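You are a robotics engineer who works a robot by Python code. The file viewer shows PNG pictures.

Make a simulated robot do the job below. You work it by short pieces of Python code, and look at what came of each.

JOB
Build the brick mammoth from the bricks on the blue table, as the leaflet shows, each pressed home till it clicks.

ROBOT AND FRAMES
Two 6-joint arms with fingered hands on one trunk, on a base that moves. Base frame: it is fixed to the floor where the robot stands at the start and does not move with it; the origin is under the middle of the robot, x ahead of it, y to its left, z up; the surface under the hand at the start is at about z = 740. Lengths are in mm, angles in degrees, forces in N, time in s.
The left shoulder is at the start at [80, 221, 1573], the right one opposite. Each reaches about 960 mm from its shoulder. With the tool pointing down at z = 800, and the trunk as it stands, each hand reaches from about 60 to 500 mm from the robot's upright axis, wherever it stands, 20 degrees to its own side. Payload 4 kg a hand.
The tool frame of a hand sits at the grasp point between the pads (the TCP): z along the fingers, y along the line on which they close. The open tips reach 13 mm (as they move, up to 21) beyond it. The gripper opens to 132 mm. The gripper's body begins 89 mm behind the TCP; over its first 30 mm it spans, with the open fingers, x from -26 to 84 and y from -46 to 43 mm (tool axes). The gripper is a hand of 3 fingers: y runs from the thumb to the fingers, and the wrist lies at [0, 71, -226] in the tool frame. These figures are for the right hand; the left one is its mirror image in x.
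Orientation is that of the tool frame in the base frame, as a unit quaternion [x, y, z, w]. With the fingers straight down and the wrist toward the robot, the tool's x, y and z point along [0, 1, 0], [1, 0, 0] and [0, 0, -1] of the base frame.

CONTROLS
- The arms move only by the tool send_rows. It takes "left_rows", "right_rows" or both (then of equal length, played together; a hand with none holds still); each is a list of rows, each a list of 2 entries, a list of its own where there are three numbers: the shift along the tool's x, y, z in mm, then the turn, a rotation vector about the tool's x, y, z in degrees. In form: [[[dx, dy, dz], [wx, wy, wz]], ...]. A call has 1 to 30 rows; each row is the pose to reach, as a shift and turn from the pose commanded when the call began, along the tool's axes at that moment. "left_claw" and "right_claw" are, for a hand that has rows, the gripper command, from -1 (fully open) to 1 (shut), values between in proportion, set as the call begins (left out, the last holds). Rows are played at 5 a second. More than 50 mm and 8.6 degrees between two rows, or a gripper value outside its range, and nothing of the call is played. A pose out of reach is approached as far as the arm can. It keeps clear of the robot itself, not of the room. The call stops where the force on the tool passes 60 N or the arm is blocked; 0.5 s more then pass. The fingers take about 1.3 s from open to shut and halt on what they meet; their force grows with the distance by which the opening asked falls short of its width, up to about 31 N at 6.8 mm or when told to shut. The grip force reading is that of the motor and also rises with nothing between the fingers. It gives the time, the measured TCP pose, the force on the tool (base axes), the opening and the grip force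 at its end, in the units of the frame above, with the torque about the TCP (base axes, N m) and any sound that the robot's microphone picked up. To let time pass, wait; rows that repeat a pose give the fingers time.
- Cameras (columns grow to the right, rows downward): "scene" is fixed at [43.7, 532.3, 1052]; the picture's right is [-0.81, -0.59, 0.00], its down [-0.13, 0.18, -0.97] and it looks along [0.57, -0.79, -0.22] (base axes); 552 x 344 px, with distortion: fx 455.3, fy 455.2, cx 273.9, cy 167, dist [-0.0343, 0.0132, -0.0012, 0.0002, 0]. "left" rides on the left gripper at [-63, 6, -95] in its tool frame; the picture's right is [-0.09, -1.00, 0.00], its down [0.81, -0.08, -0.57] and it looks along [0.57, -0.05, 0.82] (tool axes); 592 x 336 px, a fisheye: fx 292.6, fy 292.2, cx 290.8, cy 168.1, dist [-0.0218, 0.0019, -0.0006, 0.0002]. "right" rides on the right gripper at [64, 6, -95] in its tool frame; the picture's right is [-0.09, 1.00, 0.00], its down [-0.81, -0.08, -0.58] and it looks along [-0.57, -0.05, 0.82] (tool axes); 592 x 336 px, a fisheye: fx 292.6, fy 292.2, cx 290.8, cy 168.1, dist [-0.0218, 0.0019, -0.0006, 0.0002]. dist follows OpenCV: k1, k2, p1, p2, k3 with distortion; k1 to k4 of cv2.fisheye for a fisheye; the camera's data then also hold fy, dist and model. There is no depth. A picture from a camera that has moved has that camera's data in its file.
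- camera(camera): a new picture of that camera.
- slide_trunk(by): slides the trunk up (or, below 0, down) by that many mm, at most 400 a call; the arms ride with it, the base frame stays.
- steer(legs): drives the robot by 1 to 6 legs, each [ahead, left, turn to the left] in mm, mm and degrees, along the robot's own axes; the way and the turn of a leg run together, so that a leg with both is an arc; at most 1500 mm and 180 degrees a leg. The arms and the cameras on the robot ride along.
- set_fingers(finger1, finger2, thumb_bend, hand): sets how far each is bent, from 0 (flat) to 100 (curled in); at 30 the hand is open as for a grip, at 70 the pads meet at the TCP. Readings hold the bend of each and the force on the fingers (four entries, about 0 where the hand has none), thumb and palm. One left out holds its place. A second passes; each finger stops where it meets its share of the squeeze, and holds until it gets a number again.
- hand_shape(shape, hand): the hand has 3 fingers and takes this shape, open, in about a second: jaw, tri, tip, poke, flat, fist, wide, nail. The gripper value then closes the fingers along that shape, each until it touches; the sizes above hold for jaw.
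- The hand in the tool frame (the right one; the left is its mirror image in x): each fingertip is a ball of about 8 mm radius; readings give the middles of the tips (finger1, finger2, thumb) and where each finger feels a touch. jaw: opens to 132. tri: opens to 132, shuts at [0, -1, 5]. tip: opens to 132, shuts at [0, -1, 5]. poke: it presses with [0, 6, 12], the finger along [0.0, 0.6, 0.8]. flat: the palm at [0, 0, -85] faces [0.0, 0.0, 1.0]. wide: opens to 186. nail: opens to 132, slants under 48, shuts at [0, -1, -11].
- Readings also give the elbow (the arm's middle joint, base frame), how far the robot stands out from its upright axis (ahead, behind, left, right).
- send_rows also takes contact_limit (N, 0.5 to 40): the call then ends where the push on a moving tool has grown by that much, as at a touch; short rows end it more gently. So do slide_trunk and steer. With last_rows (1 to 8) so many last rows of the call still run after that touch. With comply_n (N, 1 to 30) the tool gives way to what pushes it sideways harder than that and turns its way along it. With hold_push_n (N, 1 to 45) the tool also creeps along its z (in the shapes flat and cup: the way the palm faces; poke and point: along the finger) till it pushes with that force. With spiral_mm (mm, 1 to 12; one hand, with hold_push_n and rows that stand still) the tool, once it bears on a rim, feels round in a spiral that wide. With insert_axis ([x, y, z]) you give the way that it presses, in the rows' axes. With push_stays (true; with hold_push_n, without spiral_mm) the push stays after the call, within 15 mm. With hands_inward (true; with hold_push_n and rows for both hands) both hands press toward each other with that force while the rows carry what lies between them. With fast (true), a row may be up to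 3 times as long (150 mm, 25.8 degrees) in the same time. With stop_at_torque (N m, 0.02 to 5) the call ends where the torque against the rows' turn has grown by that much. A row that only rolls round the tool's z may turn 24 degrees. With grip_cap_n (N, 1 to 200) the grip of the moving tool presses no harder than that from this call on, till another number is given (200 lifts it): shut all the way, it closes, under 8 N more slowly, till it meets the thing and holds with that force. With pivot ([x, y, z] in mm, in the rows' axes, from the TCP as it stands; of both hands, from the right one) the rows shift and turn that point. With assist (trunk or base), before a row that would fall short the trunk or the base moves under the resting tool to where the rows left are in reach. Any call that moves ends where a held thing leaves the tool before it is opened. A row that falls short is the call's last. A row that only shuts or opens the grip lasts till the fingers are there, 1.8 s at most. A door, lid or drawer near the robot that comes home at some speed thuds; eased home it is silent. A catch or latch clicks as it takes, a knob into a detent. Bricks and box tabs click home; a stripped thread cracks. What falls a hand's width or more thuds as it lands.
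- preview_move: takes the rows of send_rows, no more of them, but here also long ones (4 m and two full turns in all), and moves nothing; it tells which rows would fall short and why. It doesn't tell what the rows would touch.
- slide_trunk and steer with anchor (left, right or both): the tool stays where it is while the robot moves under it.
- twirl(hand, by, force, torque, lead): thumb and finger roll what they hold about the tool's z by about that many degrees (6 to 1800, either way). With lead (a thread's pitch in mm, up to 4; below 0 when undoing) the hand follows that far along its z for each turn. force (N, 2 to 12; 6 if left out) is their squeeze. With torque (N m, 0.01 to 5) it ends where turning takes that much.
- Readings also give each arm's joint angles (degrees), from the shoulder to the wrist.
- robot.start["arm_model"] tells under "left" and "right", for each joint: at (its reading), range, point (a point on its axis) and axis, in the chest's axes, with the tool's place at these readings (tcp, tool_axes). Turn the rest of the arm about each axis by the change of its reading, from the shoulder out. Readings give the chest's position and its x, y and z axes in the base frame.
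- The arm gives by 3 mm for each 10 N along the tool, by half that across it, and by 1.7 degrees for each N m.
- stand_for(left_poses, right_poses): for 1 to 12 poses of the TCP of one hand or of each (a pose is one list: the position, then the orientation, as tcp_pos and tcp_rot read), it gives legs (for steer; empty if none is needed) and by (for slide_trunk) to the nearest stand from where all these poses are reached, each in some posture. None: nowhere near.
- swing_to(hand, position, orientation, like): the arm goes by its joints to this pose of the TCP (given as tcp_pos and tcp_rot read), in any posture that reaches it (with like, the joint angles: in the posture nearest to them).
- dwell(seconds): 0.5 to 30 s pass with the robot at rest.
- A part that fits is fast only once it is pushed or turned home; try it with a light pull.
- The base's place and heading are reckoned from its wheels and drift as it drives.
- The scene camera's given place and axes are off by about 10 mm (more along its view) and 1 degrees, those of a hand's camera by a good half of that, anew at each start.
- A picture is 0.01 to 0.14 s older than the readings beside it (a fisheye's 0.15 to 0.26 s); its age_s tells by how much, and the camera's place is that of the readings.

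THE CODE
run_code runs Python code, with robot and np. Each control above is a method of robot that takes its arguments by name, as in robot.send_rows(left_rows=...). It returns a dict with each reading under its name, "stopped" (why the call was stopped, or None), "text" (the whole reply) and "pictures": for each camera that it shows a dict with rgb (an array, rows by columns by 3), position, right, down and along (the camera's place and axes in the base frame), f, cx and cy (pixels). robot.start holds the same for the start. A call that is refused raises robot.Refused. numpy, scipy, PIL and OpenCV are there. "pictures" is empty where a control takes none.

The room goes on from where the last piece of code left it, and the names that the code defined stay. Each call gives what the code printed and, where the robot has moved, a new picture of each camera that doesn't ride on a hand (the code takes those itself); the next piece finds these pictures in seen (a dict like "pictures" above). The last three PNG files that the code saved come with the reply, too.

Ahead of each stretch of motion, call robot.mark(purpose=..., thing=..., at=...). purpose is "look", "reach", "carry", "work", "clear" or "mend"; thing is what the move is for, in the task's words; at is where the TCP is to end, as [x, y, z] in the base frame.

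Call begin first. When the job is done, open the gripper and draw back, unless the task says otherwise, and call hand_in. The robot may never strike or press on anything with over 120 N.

Request:
begin()

```text
The code runs in /workdir/runs/start0.
t: 0.0
left_tcp_pos: [563.0, 66.6, 941.2]
left_tcp_rot: [0.706, 0.708, 0.0, -0.001]
left_ft_force: [0.2, -1.1, -1.0]
left_wrist_torque: [0.02, -0.03, 0.02]
left_finger_gap: 131.8
left_gripper_force: 0.0
left_shape: jaw
left_bend: [30.0, 30.0, 30.0]
left_finger forces: [0.0, 0.0, 0.0, 0.0, 0.0, 0.0]
left_fingertips: [[-12.5, 74.7, 4.4], [11.5, 73.9, 4.7], [0.5, -75.5, 4.2]]
left_joint angles: [-15.5, 35.7, 0.0, 39.7, 10.8, -113.8, 16.4]
left_elbow: [318.2, 154.6, 1292.2]
right_tcp_pos: [523.7, -435.1, 939.6]
right_tcp_rot: [0.707, 0.707, 0.0, -0.001]
right_ft_force: [-0.1, 0.3, -0.9]
right_wrist_torque: [-0.03, -0.02, -0.01]
right_finger_gap: 132.0
right_gripper_force: 0.2
right_shape: jaw
right_bend: [30.0, 30.0, 30.0]
right_finger forces: [0.0, 0.0, 0.1, 0.0, 0.0, 0.1]
right_fingertips: [[12.0, 74.0, 5.3], [-12.0, 73.8, 4.8], [-0.6, -74.7, 4.5]]
right_joint angles: [22.6, 31.0, 0.0, 47.9, -15.9, -115.6, -24.7]
right_elbow: [287.6, -304.6, 1271.2]
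trunk travel left (down, up): [-826.0, 14.0]
robot x, y, heading: [1.3, -1.5, -0.0]
stands out: [696.0, 290.0, 307.0, 487.0]
chest position: [5.4, -1.3, 1573.4]
chest axes: [[1.0, 0.0, -0.0032], [0.0, 1.0, 0.001], [0.0032, -0.001, 1.0]]
at 0 s; pictures: scene
```

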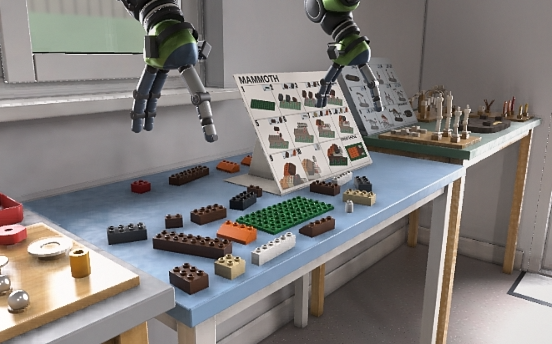

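```python
from PIL import Image
import cv2, json
print(robot.start.keys())
P={}
for c in ['scene','left','right']:
    r=robot.camera(camera=c)
    p=r['pictures'][c]
    P[c]=p
    print(c,{k:v for k,v in p.items() if k!='rgb'})
    im=Image.fromarray(p['rgb']); im=im.resize((im.width*3,im.height*3),Image.LANCZOS); im.save(f'{c}0.png')
print(robot.start['arm_model'])
```

```text
dict_keys(['stopped', 'text', 't', 'left_tcp_pos', 'left_tcp_rot', 'left_ft_force', 'left_wrist_torque', 'left_finger_gap', 'left_gripper_force', 'left_shape', 'left_bend', 'left_finger forces', 'left_fingertips', 'left_joint angles', 'left_elbow', 'right_tcp_pos', 'right_tcp_rot', 'right_ft_force', 'right_wrist_torque', 'right_finger_gap', 'right_gripper_force', 'right_shape', 'right_bend', 'right_finger forces', 'right_fingertips', 'right_joint angles', 'right_elbow', 'trunk travel left (down, up)', 'robot x, y, heading', 'stands out', 'chest position', 'chest axes', 'pictures', 'arm_model'])
scene {'position': array([  43.7,  532.3, 1052. ]), 'right': array([-0.8094, -0.5873,  0.    ]), 'down': array([-0.1307,  0.1802, -0.9749]), 'along': array([ 0.5726, -0.7891, -0.2226]), 'f': 455.3, 'cx': 273.9, 'cy': 167.0, 'fy': 455.2, 'dist': array([-0.0343,  0.0132, -0.0012,  0.0002,  0.    ]), 'model': 'radial', 'age_s': 0.071}
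left {'position': array([ 569.5,    2.9, 1036.8]), 'right': array([-9.958e-01, -9.170e-02,  4.000e-04]), 'down': array([-0.0747,  0.8146,  0.5751]), 'along': array([-0.0531,  0.5727, -0.818 ]), 'f': 292.6, 'cx': 290.8, 'cy': 168.1, 'fy': 292.2, 'dist': array([-0.0218,  0.0019, -0.0006,  0.0002]), 'model': 'fisheye', 'age_s': 0.249}
right {'position': array([ 530.4, -370.9, 1034.8]), 'right': array([ 9.957e-01, -9.300e-02, -8.000e-04]), 'down': array([-0.0757, -0.815 ,  0.5745]), 'along': array([-0.0541, -0.5719, -0.8185]), 'f': 292.6, 'cx': 290.8, 'cy': 168.1, 'fy': 292.2, 'dist': array([-0.0218,  0.0019, -0.0006,  0.0002]), 'model': 'fisheye', 'age_s': 0.246}
{'left': {'at': [-15.52, 35.69, 0.0, 39.69, 10.79, -113.84, 16.42], 'range': [[-107.0, 107.0], [-66.0, 124.0], [0.0, 0.0], [2.0, 147.0], [-164.0, 164.0], [-115.0, 115.0], [-172.0, 172.0]], 'point': [[74.6, 222.5, 103.8], [75.0, 222.4, 0.2], [138.5, 204.7, -91.0], [316.4, 155.3, -281.4], [409.4, 129.5, -345.4], [626.4, 69.3, -403.4], [581.7, 69.2, -457.3]], 'axis': [[-0.0032, 0.001, 1.0], [-0.2675, -0.9636, 0.0001], [0.0, 0.0, 0.0], [-0.2675, -0.9636, 0.0001], [-0.9331, 0.2591, 0.2492], [-0.2178, -0.959, 0.1814], [0.6388, 0.0004, 0.7694]], 'slides': [False, False, False, False, False, False, False], 'tcp': [556.9, 69.1, -629.4], 'tool_axes': [[0.0003, 1.0, -0.0008], [1.0, -0.0003, 0.0053], [0.0053, -0.0008, -1.0]]}, 'right': {'at': [22.6, 30.96, 0.0, 47.86, -15.85, -115.59, -24.71], 'range': [[-107.0, 107.0], [-66.0, 124.0], [0.0, 0.0], [2.0, 147.0], [-164.0, 164.0], [-115.0, 115.0], [-172.0, 172.0]], 'point': [[74.6, -219.2, 104.2], [75.0, -219.3, 0.6], [128.7, -241.6, -95.7], [284.1, -306.2, -300.7], [376.6, -344.7, -358.8], [587.4, -432.4, -403.1], [542.7, -432.5, -457.0]], 'axis': [[0.0032, -0.001, -1.0], [-0.3843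, -0.9232, -0.0003], [0.0, 0.0, 0.0], [-0.3843, -0.9232, -0.0003], [0.9063, -0.3772, -0.1906], [-0.3216, -0.9082, 0.2679], [-0.6387, -0.0007, -0.7694]], 'slides': [False, False, False, False, False, False, False], 'tcp': [517.9, -432.6, -629.1], 'tool_axes': [[0.0001, 1.0, -0.001], [1.0, 0.0, 0.0053], [0.0053, -0.001, -1.0]]}}
at 0 s; pictures: scene0.png, left0.png, right0.png
```

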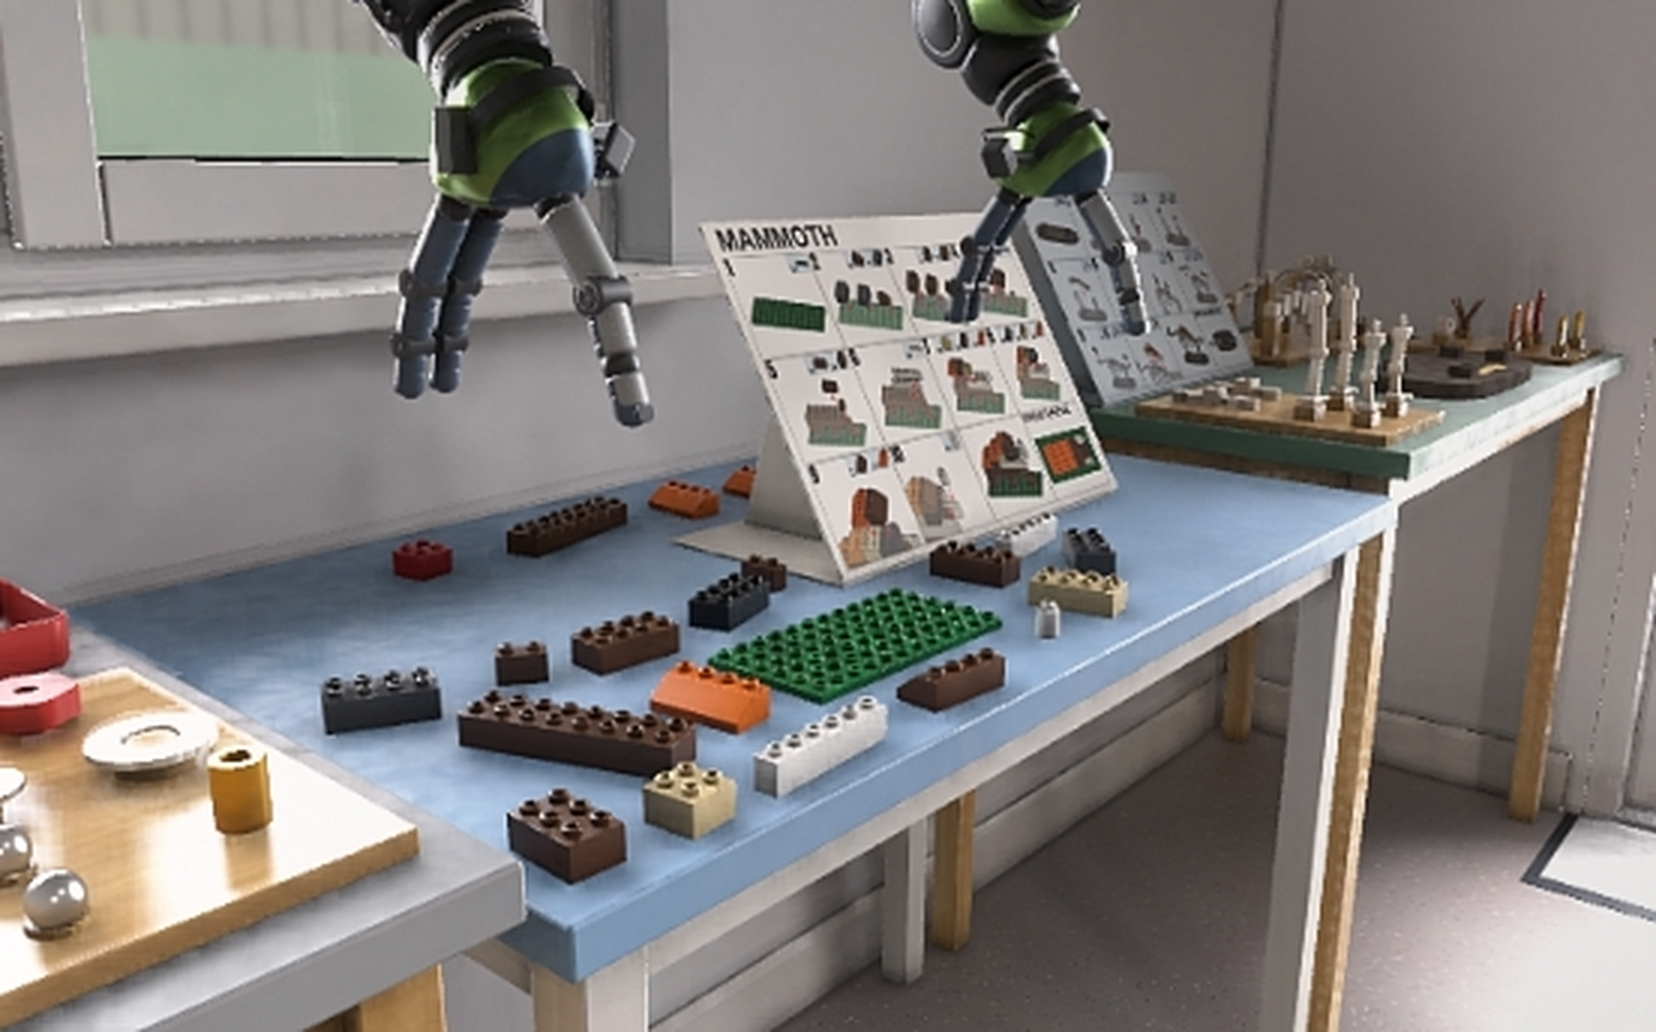

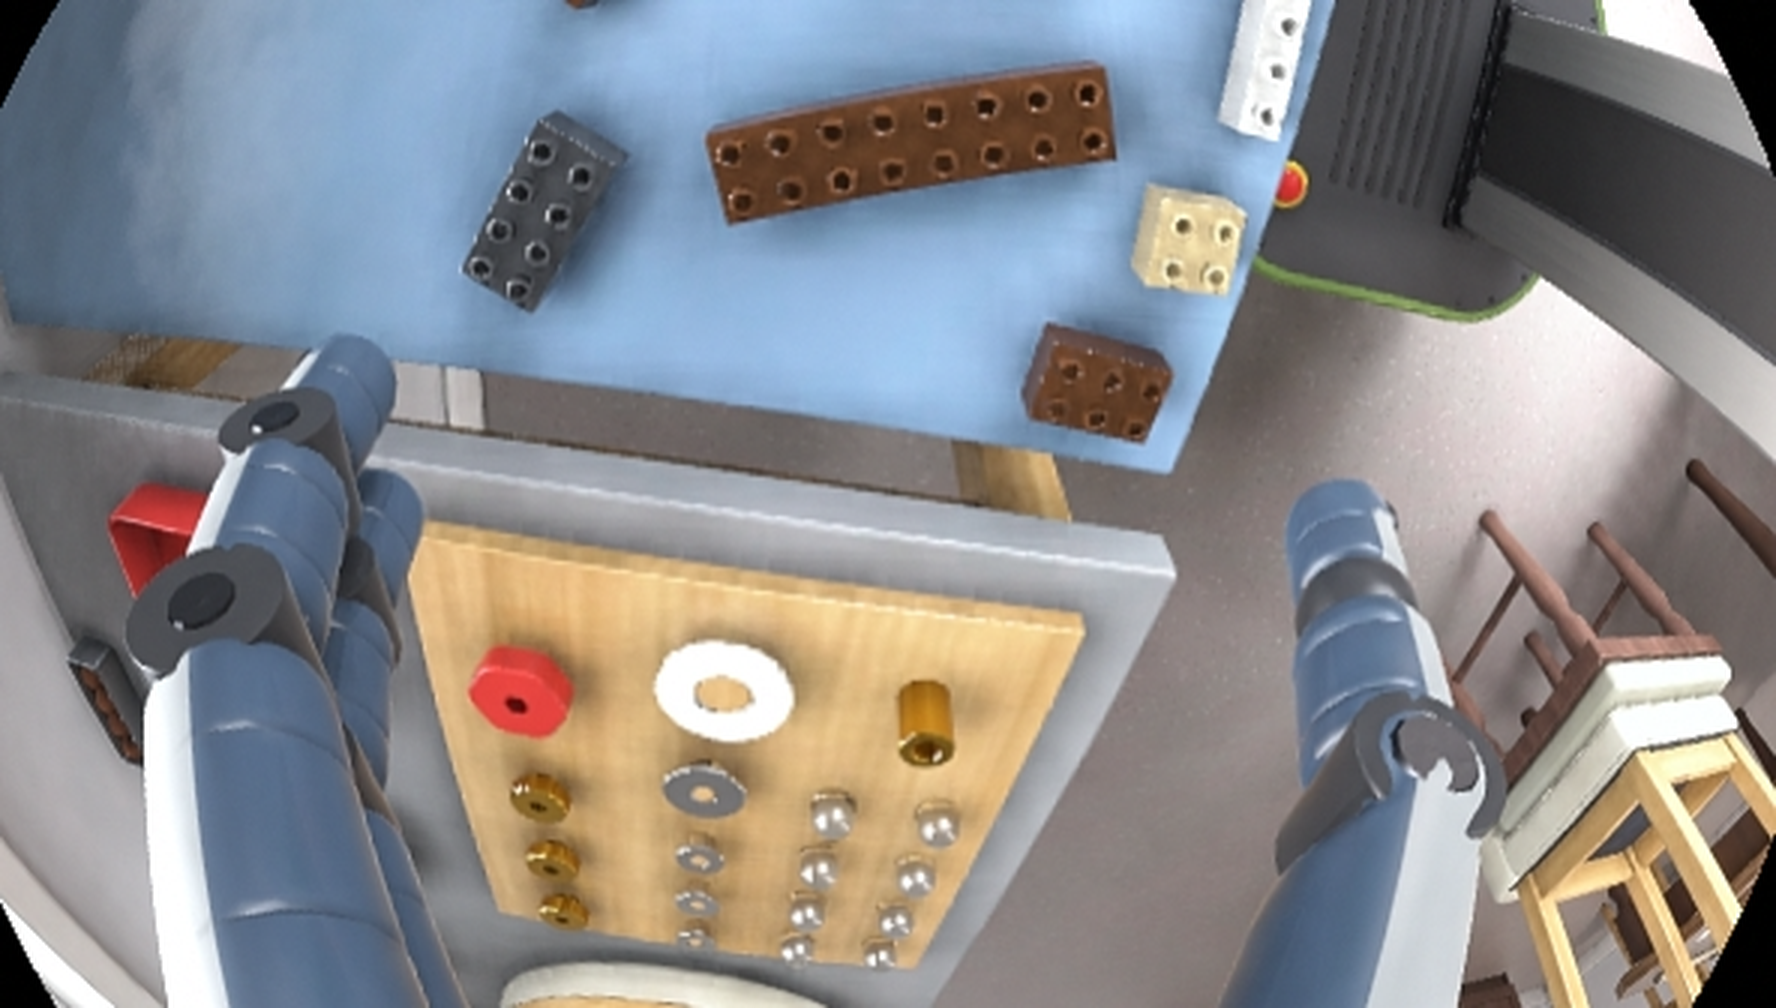

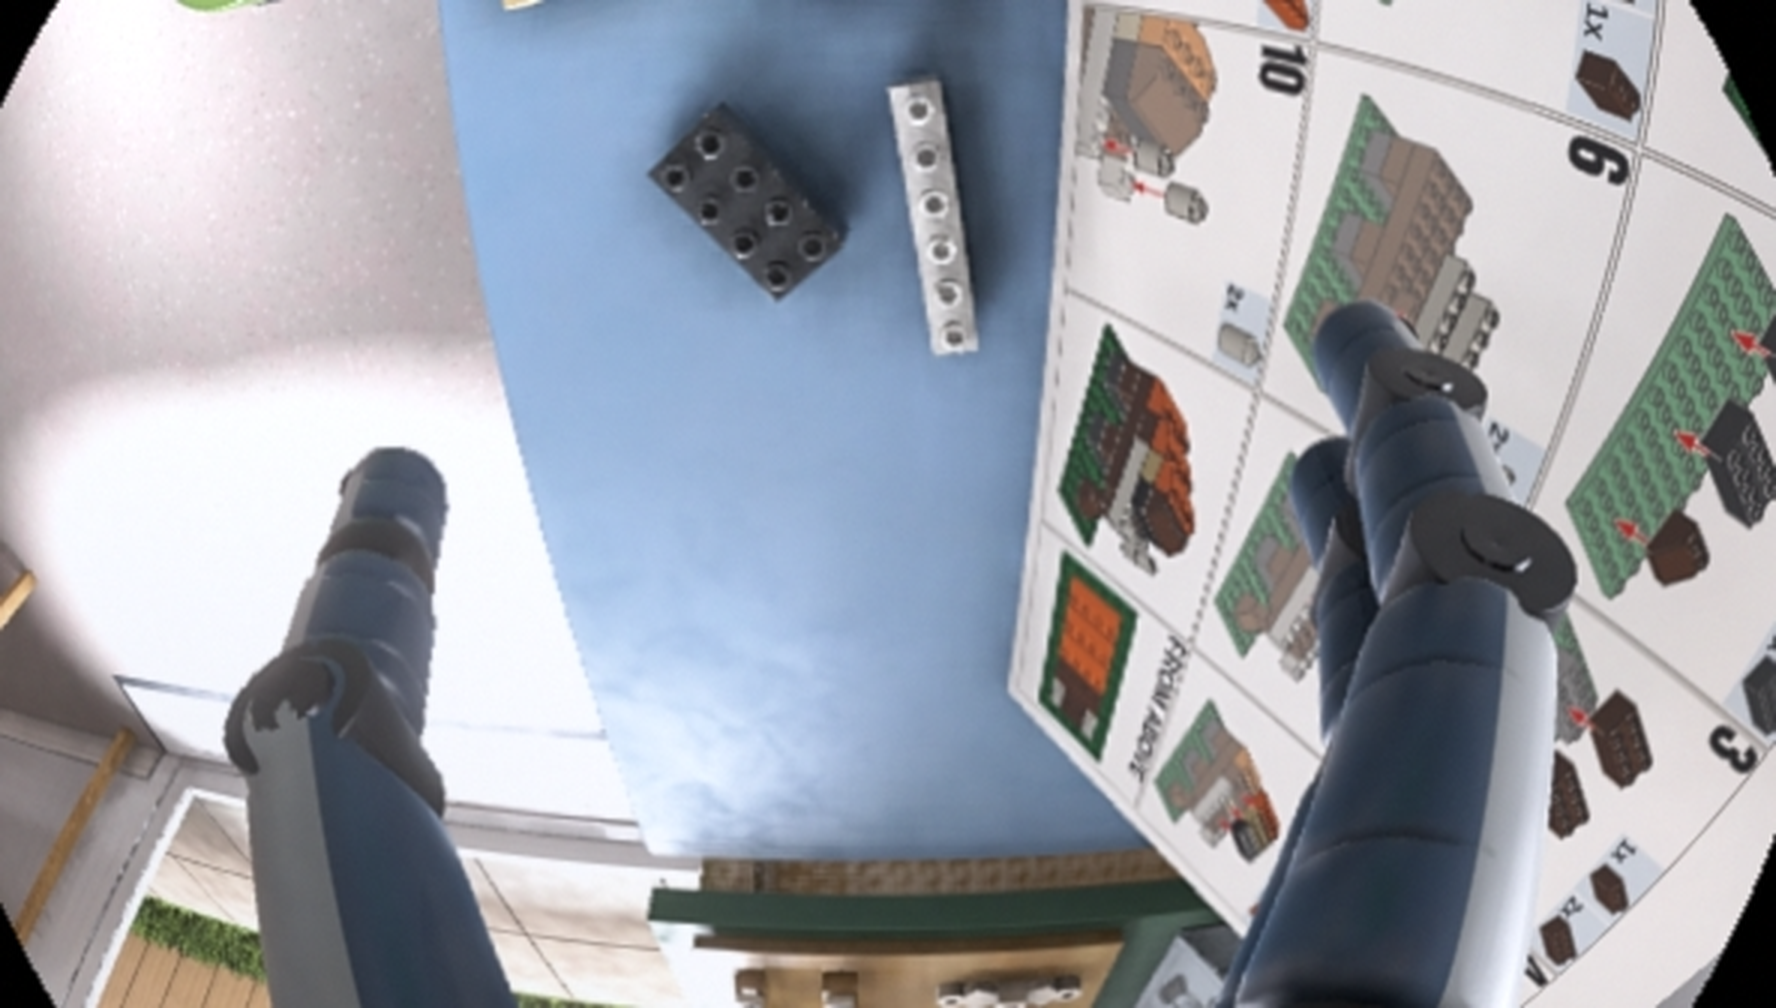

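```python
from scipy.spatial.transform import Rotation as Rot
from scipy.optimize import least_squares
import pickle, os
np.set_printoptions(precision=2,suppress=True,linewidth=160)
def camR(p):
    R=np.array([p['right'],p['down'],p['along']],float).T
    u,s,vt=np.linalg.svd(R); return u@vt
def Kof(p): return np.array([[p['f'],0,p['cx']],[0,p['fy'],p['cy']],[0,0,1.]])
def proj(p,X):
    X=np.asarray(X,float); sh=X.shape[:-1]
    Xc=(X.reshape(-1,3)-p['position'])@camR(p)
    d=p['dist']
    if p['model']=='fisheye':
        r=np.hypot(Xc[:,0],Xc[:,1]); th=np.arctan2(r,Xc[:,2])
        td=th*(1+d[0]*th**2+d[1]*th**4+d[2]*th**6+d[3]*th**8)
        s=td/np.maximum(r,1e-9); x=Xc[:,0]*s; y=Xc[:,1]*s
    else:
        a=Xc[:,0]/Xc[:,2]; b=Xc[:,1]/Xc[:,2]; r2=a*a+b*b
        k=1+d[0]*r2+d[1]*r2**2+d[4]*r2**3
        x=a*k+2*d[2]*a*b+d[3]*(r2+2*a*a); y=b*k+d[2]*(r2+2*b*b)+2*d[3]*a*b
    return np.stack([x*p['f']+p['cx'],y*p['fy']+p['cy']],-1).reshape(sh+(2,))
def ray(p,uv):
    uv=np.asarray(uv,float); sh=uv.shape[:-1]; uv=uv.reshape(-1,2)
    d=p['dist']
    if p['model']=='fisheye':
        x=(uv[:,0]-p['cx'])/p['f']; y=(uv[:,1]-p['cy'])/p['fy']; td=np.hypot(x,y); th=td.copy()
        for i in range(12):
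            th=td/(1+d[0]*th**2+d[1]*th**4+d[2]*th**6+d[3]*th**8)
        s=np.sin(th)/np.maximum(td,1e-9)
        v=np.stack([x*s,y*s,np.cos(th)],-1)
    else:
        q=cv2.undistortPoints(uv.reshape(-1,1,2),Kof(p),np.array(d)).reshape(-1,2)
        v=np.c_[q,np.ones(len(q))]; v/=np.linalg.norm(v,axis=1)[:,None]
    return (v@camR(p).T).reshape(sh+(3,))
def onz(p,uv,z):
    v=ray(p,uv); t=(z-p['position'][2])/v[...,2]
    return p['position']+v*t[...,None]
def tri(obs):
    A=np.zeros((3,3));b=np.zeros(3)
    for p,uv in obs:
        v=ray(p,uv); M=np.eye(3)-np.outer(v,v); A+=M; b+=M@p['position']
    X=np.linalg.solve(A,b)
    return X,[np.linalg.norm(proj(p,X)-uv) for p,uv in obs]
def warp(p,O,U,V,W,H,interp=cv2.INTER_CUBIC):
    jj,ii=np.meshgrid(np.arange(W),np.arange(H))
    X=np.asarray(O,float)+jj[...,None]*np.asarray(U,float)+ii[...,None]*np.asarray(V,float)
    uv=proj(p,X).astype(np.float32)
    return cv2.remap(p['rgb'],uv[...,0],uv[...,1],interp)
def topview(p,z,x0,x1,y0,y1,s=2,grid=50):
    # picture: up = +x, left = +y
    W=int((y1-y0)*s);H=int((x1-x0)*s)
    im=warp(p,[x1,y1,z],[0,-1/s,0],[-1/s,0,0],W,H).copy()
    if grid:
        for x in range(int(np.ceil(x0/grid)*grid),int(x1)+1,grid):
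            r=int((x1-x)*s); cv2.line(im,(0,r),(12,r),(255,255,0),1); cv2.putText(im,str(x),(14,r+4),0,0.45,(255,255,0),1)
            for y in range(int(np.ceil(y0/grid)*grid),int(y1)+1,grid):
                cv2.drawMarker(im,(int((y1-y)*s),r),(255,255,0),cv2.MARKER_CROSS,7,1)
        for y in range(int(np.ceil(y0/grid)*grid),int(y1)+1,grid):
            c=int((y1-y)*s); cv2.putText(im,str(y),(c-14,14),0,0.45,(255,255,0),1)
    return im
def save(im,name,k=1):
    im=Image.fromarray(np.ascontiguousarray(im))
    if k!=1: im=im.resize((int(im.width*k),int(im.height*k)),Image.LANCZOS)
    im.save(name)
def u3(u,v): return np.array([(u+.5)/3-.5,(v+.5)/3-.5])
S0=P['scene'];L0=P['left'];R0=P['right']
print('brown 2x8 studs',onz(L0,[u3(729,153),u3(1087,93),u3(741,200),u3(1093,142)],761))
print('white 1x6',onz(R0,[u3(918,109),u3(953,336)],761))
print('table corner',tri([(L0,u3(1170,472)),(S0,u3(576,932))]))
print('leaflet corner br',tri([(R0,u3(1010,688)),(S0,u3(1116,488))]))
print('leaflet bl',onz(S0,u3(843,582),740),onz(S0,u3(1116,488),740))
print('plate',onz(S0,[u3(710,660),u3(820,697),u3(1001,620),u3(897,592)],746))
save(topview(S0,755,250,950,-700,300,1.6),'top_scene.png')
```

```text
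brown 2x8 studs [[609.57  64.36 761.  ]
 [499.57  32.77 761.  ]
 [605.07  80.09 761.  ]
 [494.96  48.61 761.  ]]
white 1x6 [[ 539.76 -415.44  761.  ]
 [ 545.85 -494.52  761.  ]]
table corner (array([431.42, 176.14, 748.87]), [np.float64(0.8300174687481796), np.float64(0.8306447600118927)])
leaflet corner br (array([ 562.36, -654.62,  776.23]), [np.float64(0.9307510727557803), np.float64(0.43412291765070926)])
leaflet bl [ 660.35 -345.75  740.  ] [ 630.36 -813.41  740.  ]
plate [[ 613.03 -124.04  746.  ]
 [ 513.27 -111.98  746.  ]
 [ 497.78 -315.26  746.  ]
 [ 598.24 -330.75  746.  ]]
at 0 s; pictures: top_scene.png
```

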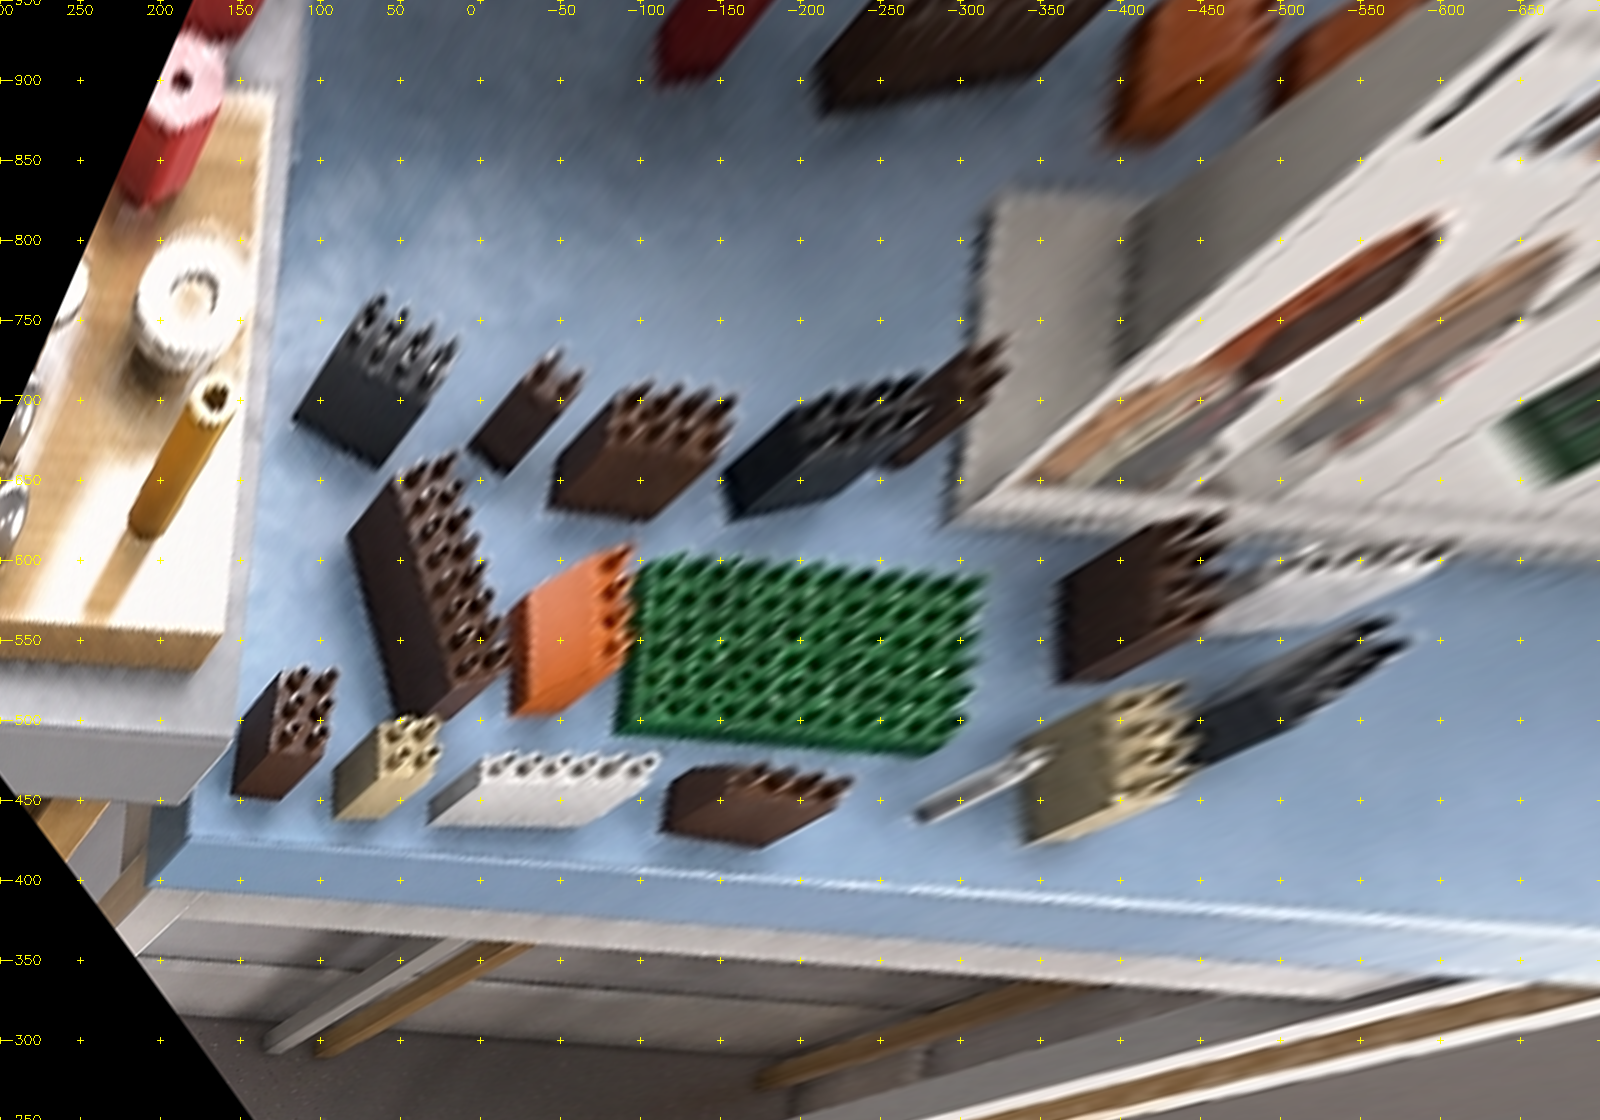

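```python
st=robot.start
def pose(r,h): return np.array(r[h+'_tcp_pos'],float),Rot.from_quat(r[h+'_tcp_rot']).as_matrix()
for h in ['left','right']:
    p,R=pose(st,h); T=p+np.array(st[h+'_fingertips'])@R.T
    print(h,T,(proj(S0,T)+.5)*3, (proj(P[h],T)+.5)*3)
def adj(p,x):
    q=dict(p); R=camR(p); R2=R@Rot.from_rotvec(np.radians(x[3:6])).as_matrix()
    q['position']=p['position']+R@x[:3]; q['right'],q['down'],q['along']=R2.T; return q
pl,Rl=pose(st,'left');pr,Rr=pose(st,'right')
TL=pl+np.array(st['left_fingertips'])@Rl.T; TR=pr+np.array(st['right_fingertips'])@Rr.T
save(S0['rgb'][60:150,120:230],'a.png',10); save(S0['rgb'][60:125,300:400],'b.png',10)
```

```text
left [[637.73  54.32 936.68]
 [636.86  78.32 936.41]
 [487.49  66.89 937.11]] [[456.31 408.24]
 [421.46 414.58]
 [642.02 439.48]] [[ 361.5   359.4 ]
 [ 397.34  497.2 ]
 [1356.7   511.66]]
right [[ 597.69 -423.09  934.21]
 [ 597.49 -447.09  934.68]
 [ 448.99 -435.69  935.2 ]] [[ 963.43  341.1 ]
 [ 978.51  338.  ]
 [1144.03  350.96]] [[1379.42  363.05]
 [1349.63  502.6 ]
 [ 396.56  516.95]]
at 0 s; pictures: a.png, b.png
```

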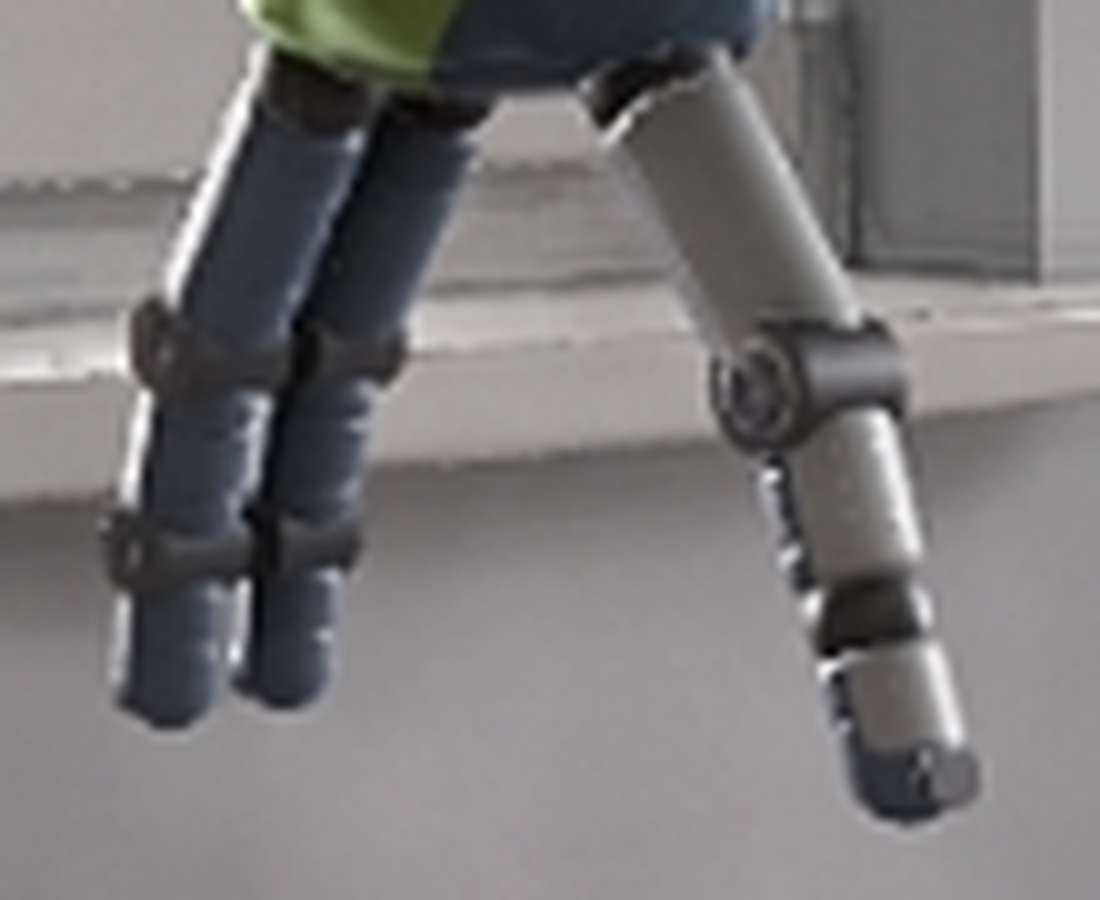

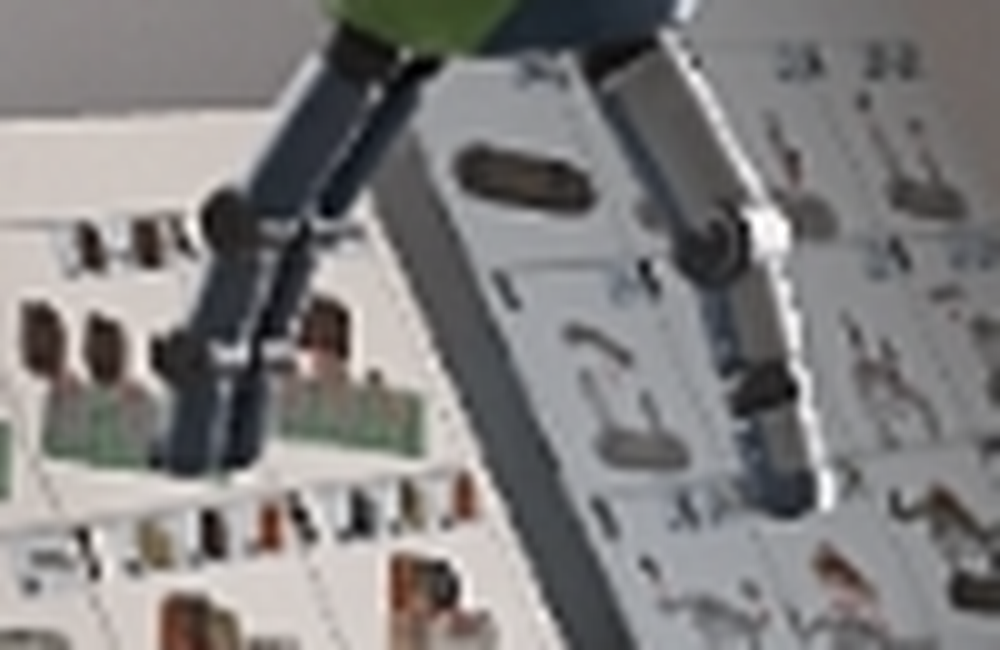

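```python
def c10(u,v,x0,y0,k=10): return np.array([x0+(u+.5)/k-.5,y0+(v+.5)/k-.5])
known=[(TL[0],c10(285,660,120,60)),(TL[1],c10(168,678,120,60)),(TL[2],c10(905,772,120,60)),
       (TR[0],c10(192,447,300,60)),(TR[1],c10(232,442,300,60)),(TR[2],c10(785,485,300,60))]
shared=[(L0,u3(1170,472),u3(576,932)),(R0,u3(1010,688),u3(1116,488)),(L0,u3(1173,575),u3(520,862)),(L0,u3(1083,618),u3(415,826)),(L0,u3(926,746),u3(239,757)),(R0,u3(650,855),u3(1395,499))]
def res(x):
    q=adj(S0,x); r=[x[:3]/12,x[3:6]/1.0]
    for X,uv in known: r.append((proj(q,X)-uv)/0.7)
    for p,a,b in shared:
        X,_=tri([(p,a),(q,b)]); r.append((proj(q,X)-b)/2)
    return np.concatenate(r)
s=least_squares(res,np.zeros(6)); print(s.x,s.fun)
SX=s.x; S0c=adj(S0,SX)
for p,a,b in shared: print(tri([(p,a),(S0c,b)]))
for z in [740,745]:
    print('leaflet',onz(S0c,u3(843,582),z+3),onz(S0c,u3(1116,488),z+3))
    print('plate',onz(S0c,[u3(710,660),u3(820,697),u3(1001,620),u3(897,592)],z+6))
save(topview(S0c,742,350,1050,-750,250,1.6),'top_scene.png')
```

```text
[-0.29  1.75  1.64 -1.01  0.39 -0.24] [-0.02  0.15  0.14 -1.01  0.39 -0.24  0.15  0.32  0.15  0.67  0.54 -0.57 -1.04  0.27  0.44 -0.45  0.36 -0.08 -1.38  0.   -0.19  0.07 -1.1  -0.09 -0.04 -0.01
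 -0.77 -0.41 -0.06  0.06]
(array([425.18, 180.26, 739.17]), [np.float64(2.6429576073354055), np.float64(2.7513739508892705)])
(array([ 566.37, -688.6 ,  745.1 ]), [np.float64(0.7893974135968101), np.float64(0.4011761921605263)])
(array([429.74, 203.17, 780.35]), [np.float64(2.160300690910887), np.float64(2.2088432063971424)])
(array([467.82, 220.46, 791.28]), [np.float64(0.07832253914620603), np.float64(0.07726882624763995)])
(array([524.1 , 261.67, 821.95]), [np.float64(1.739018863108873), np.float64(1.7399634582639094)])
(array([ 340.1 , -842.65,  737.03]), [np.float64(0.2254104400863597), np.float64(0.16260199870812103)])
leaflet [ 607.6  -283.12  743.  ] [ 569.77 -699.29  743.  ]
plate [[ 574.56  -88.45  746.  ]
 [ 482.6   -79.59  746.  ]
 [ 464.12 -267.52  746.  ]
 [ 556.18 -278.48  746.  ]]
leaflet [ 598.43 -269.85  748.  ] [ 561.22 -679.24  748.  ]
plate [[ 565.85  -78.25  751.  ]
 [ 475.4   -69.54  751.  ]
 [ 457.22 -254.37  751.  ]
 [ 547.76 -265.15  751.  ]]
at 0 s; pictures: top_scene.png
```

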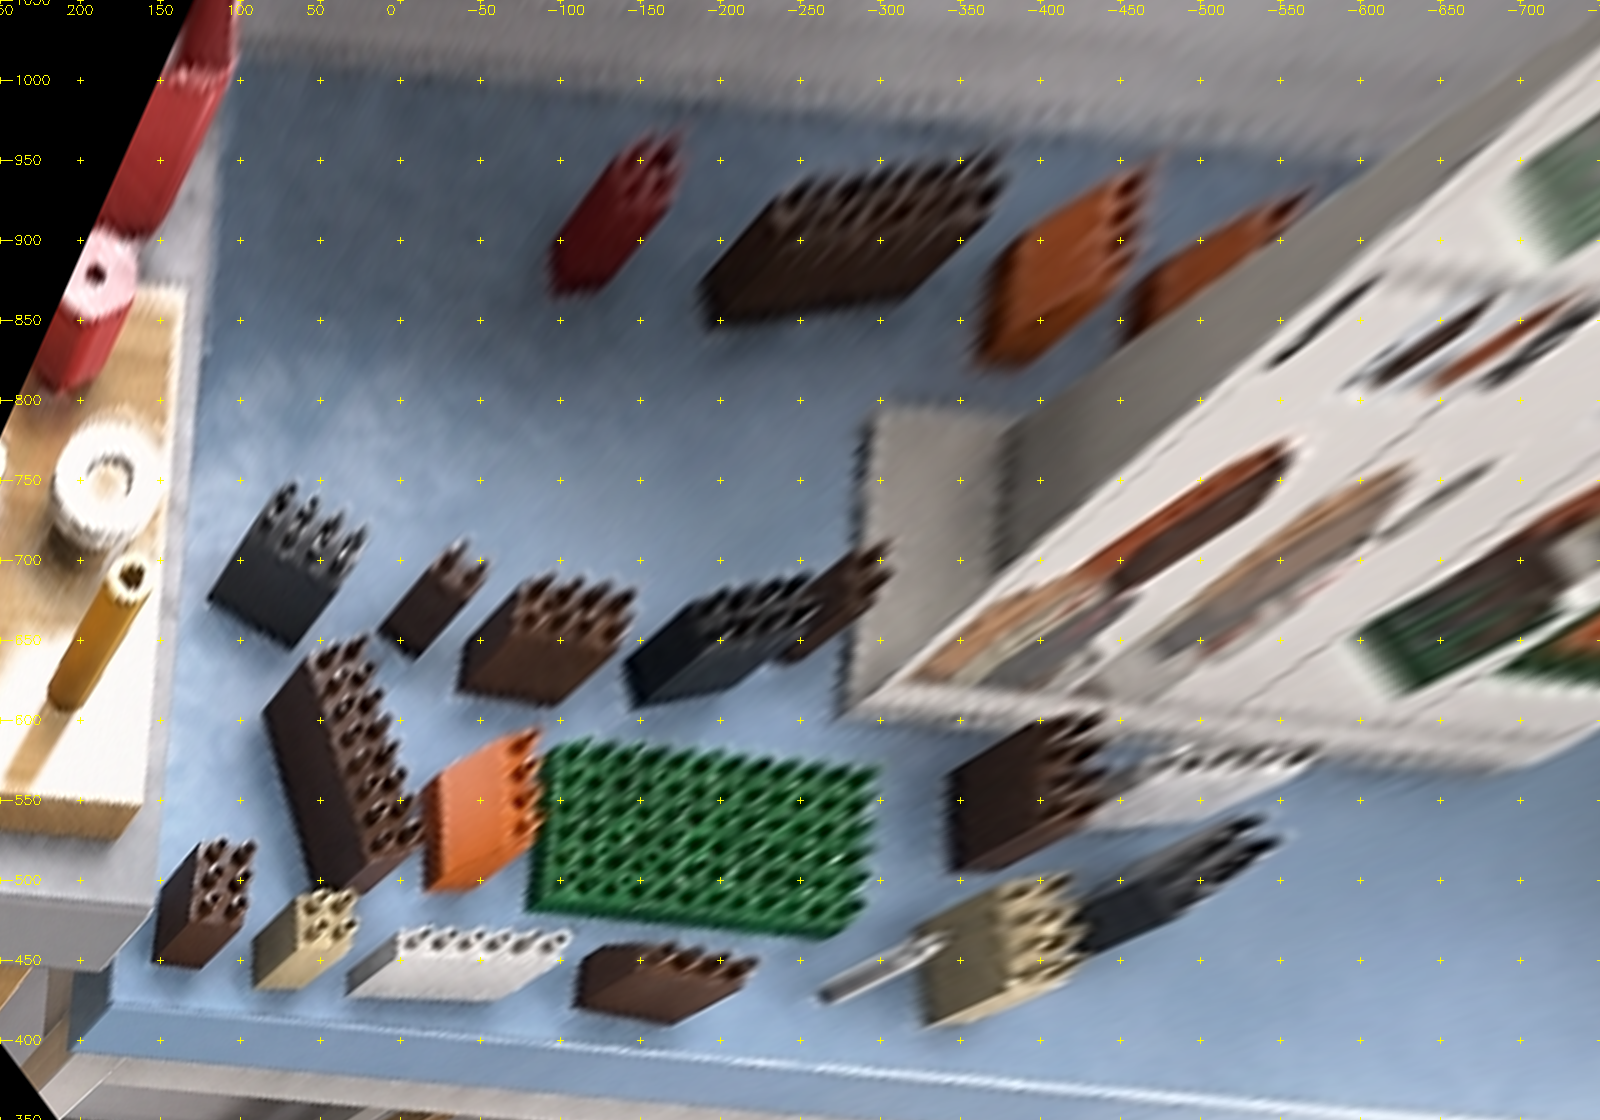

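```python
BL=np.array([607.6,-283,743.]);BR=np.array([567.5,-697,743.])
eu=(BR-BL)/np.linalg.norm(BR-BL)
v=ray(S0c,u3(699,223)); t=((BL-S0c['position'])@eu)/(v@eu); TLf=S0c['position']+t*v
print(TLf,np.linalg.norm(TLf-BL),np.linalg.norm(BR-BL))
ev=(TLf-BL)/np.linalg.norm(TLf-BL); en=np.cross(eu,ev); print(eu,ev,en,np.degrees(np.arcsin(ev[2])))
Hh=np.linalg.norm(TLf-BL)
def leaf(p,s=3,u0=-10,u1=430,v0=-10,v1=310):
    return warp(p,BL+u0*eu+v1*ev,eu/s,-ev/s,int((u1-u0)*s),int((v1-v0)*s))
save(leaf(S0c),'a.png');save(leaf(R0,4),'b.png')
```

```text
[ 757.86 -297.55 1005.3 ] 302.6449711898706 415.93750732531925
[-0.1 -1.   0. ] [ 0.5  -0.05  0.87] [-0.86  0.08  0.5 ] 60.07770464206065
at 0 s; pictures: a.png, b.png
```

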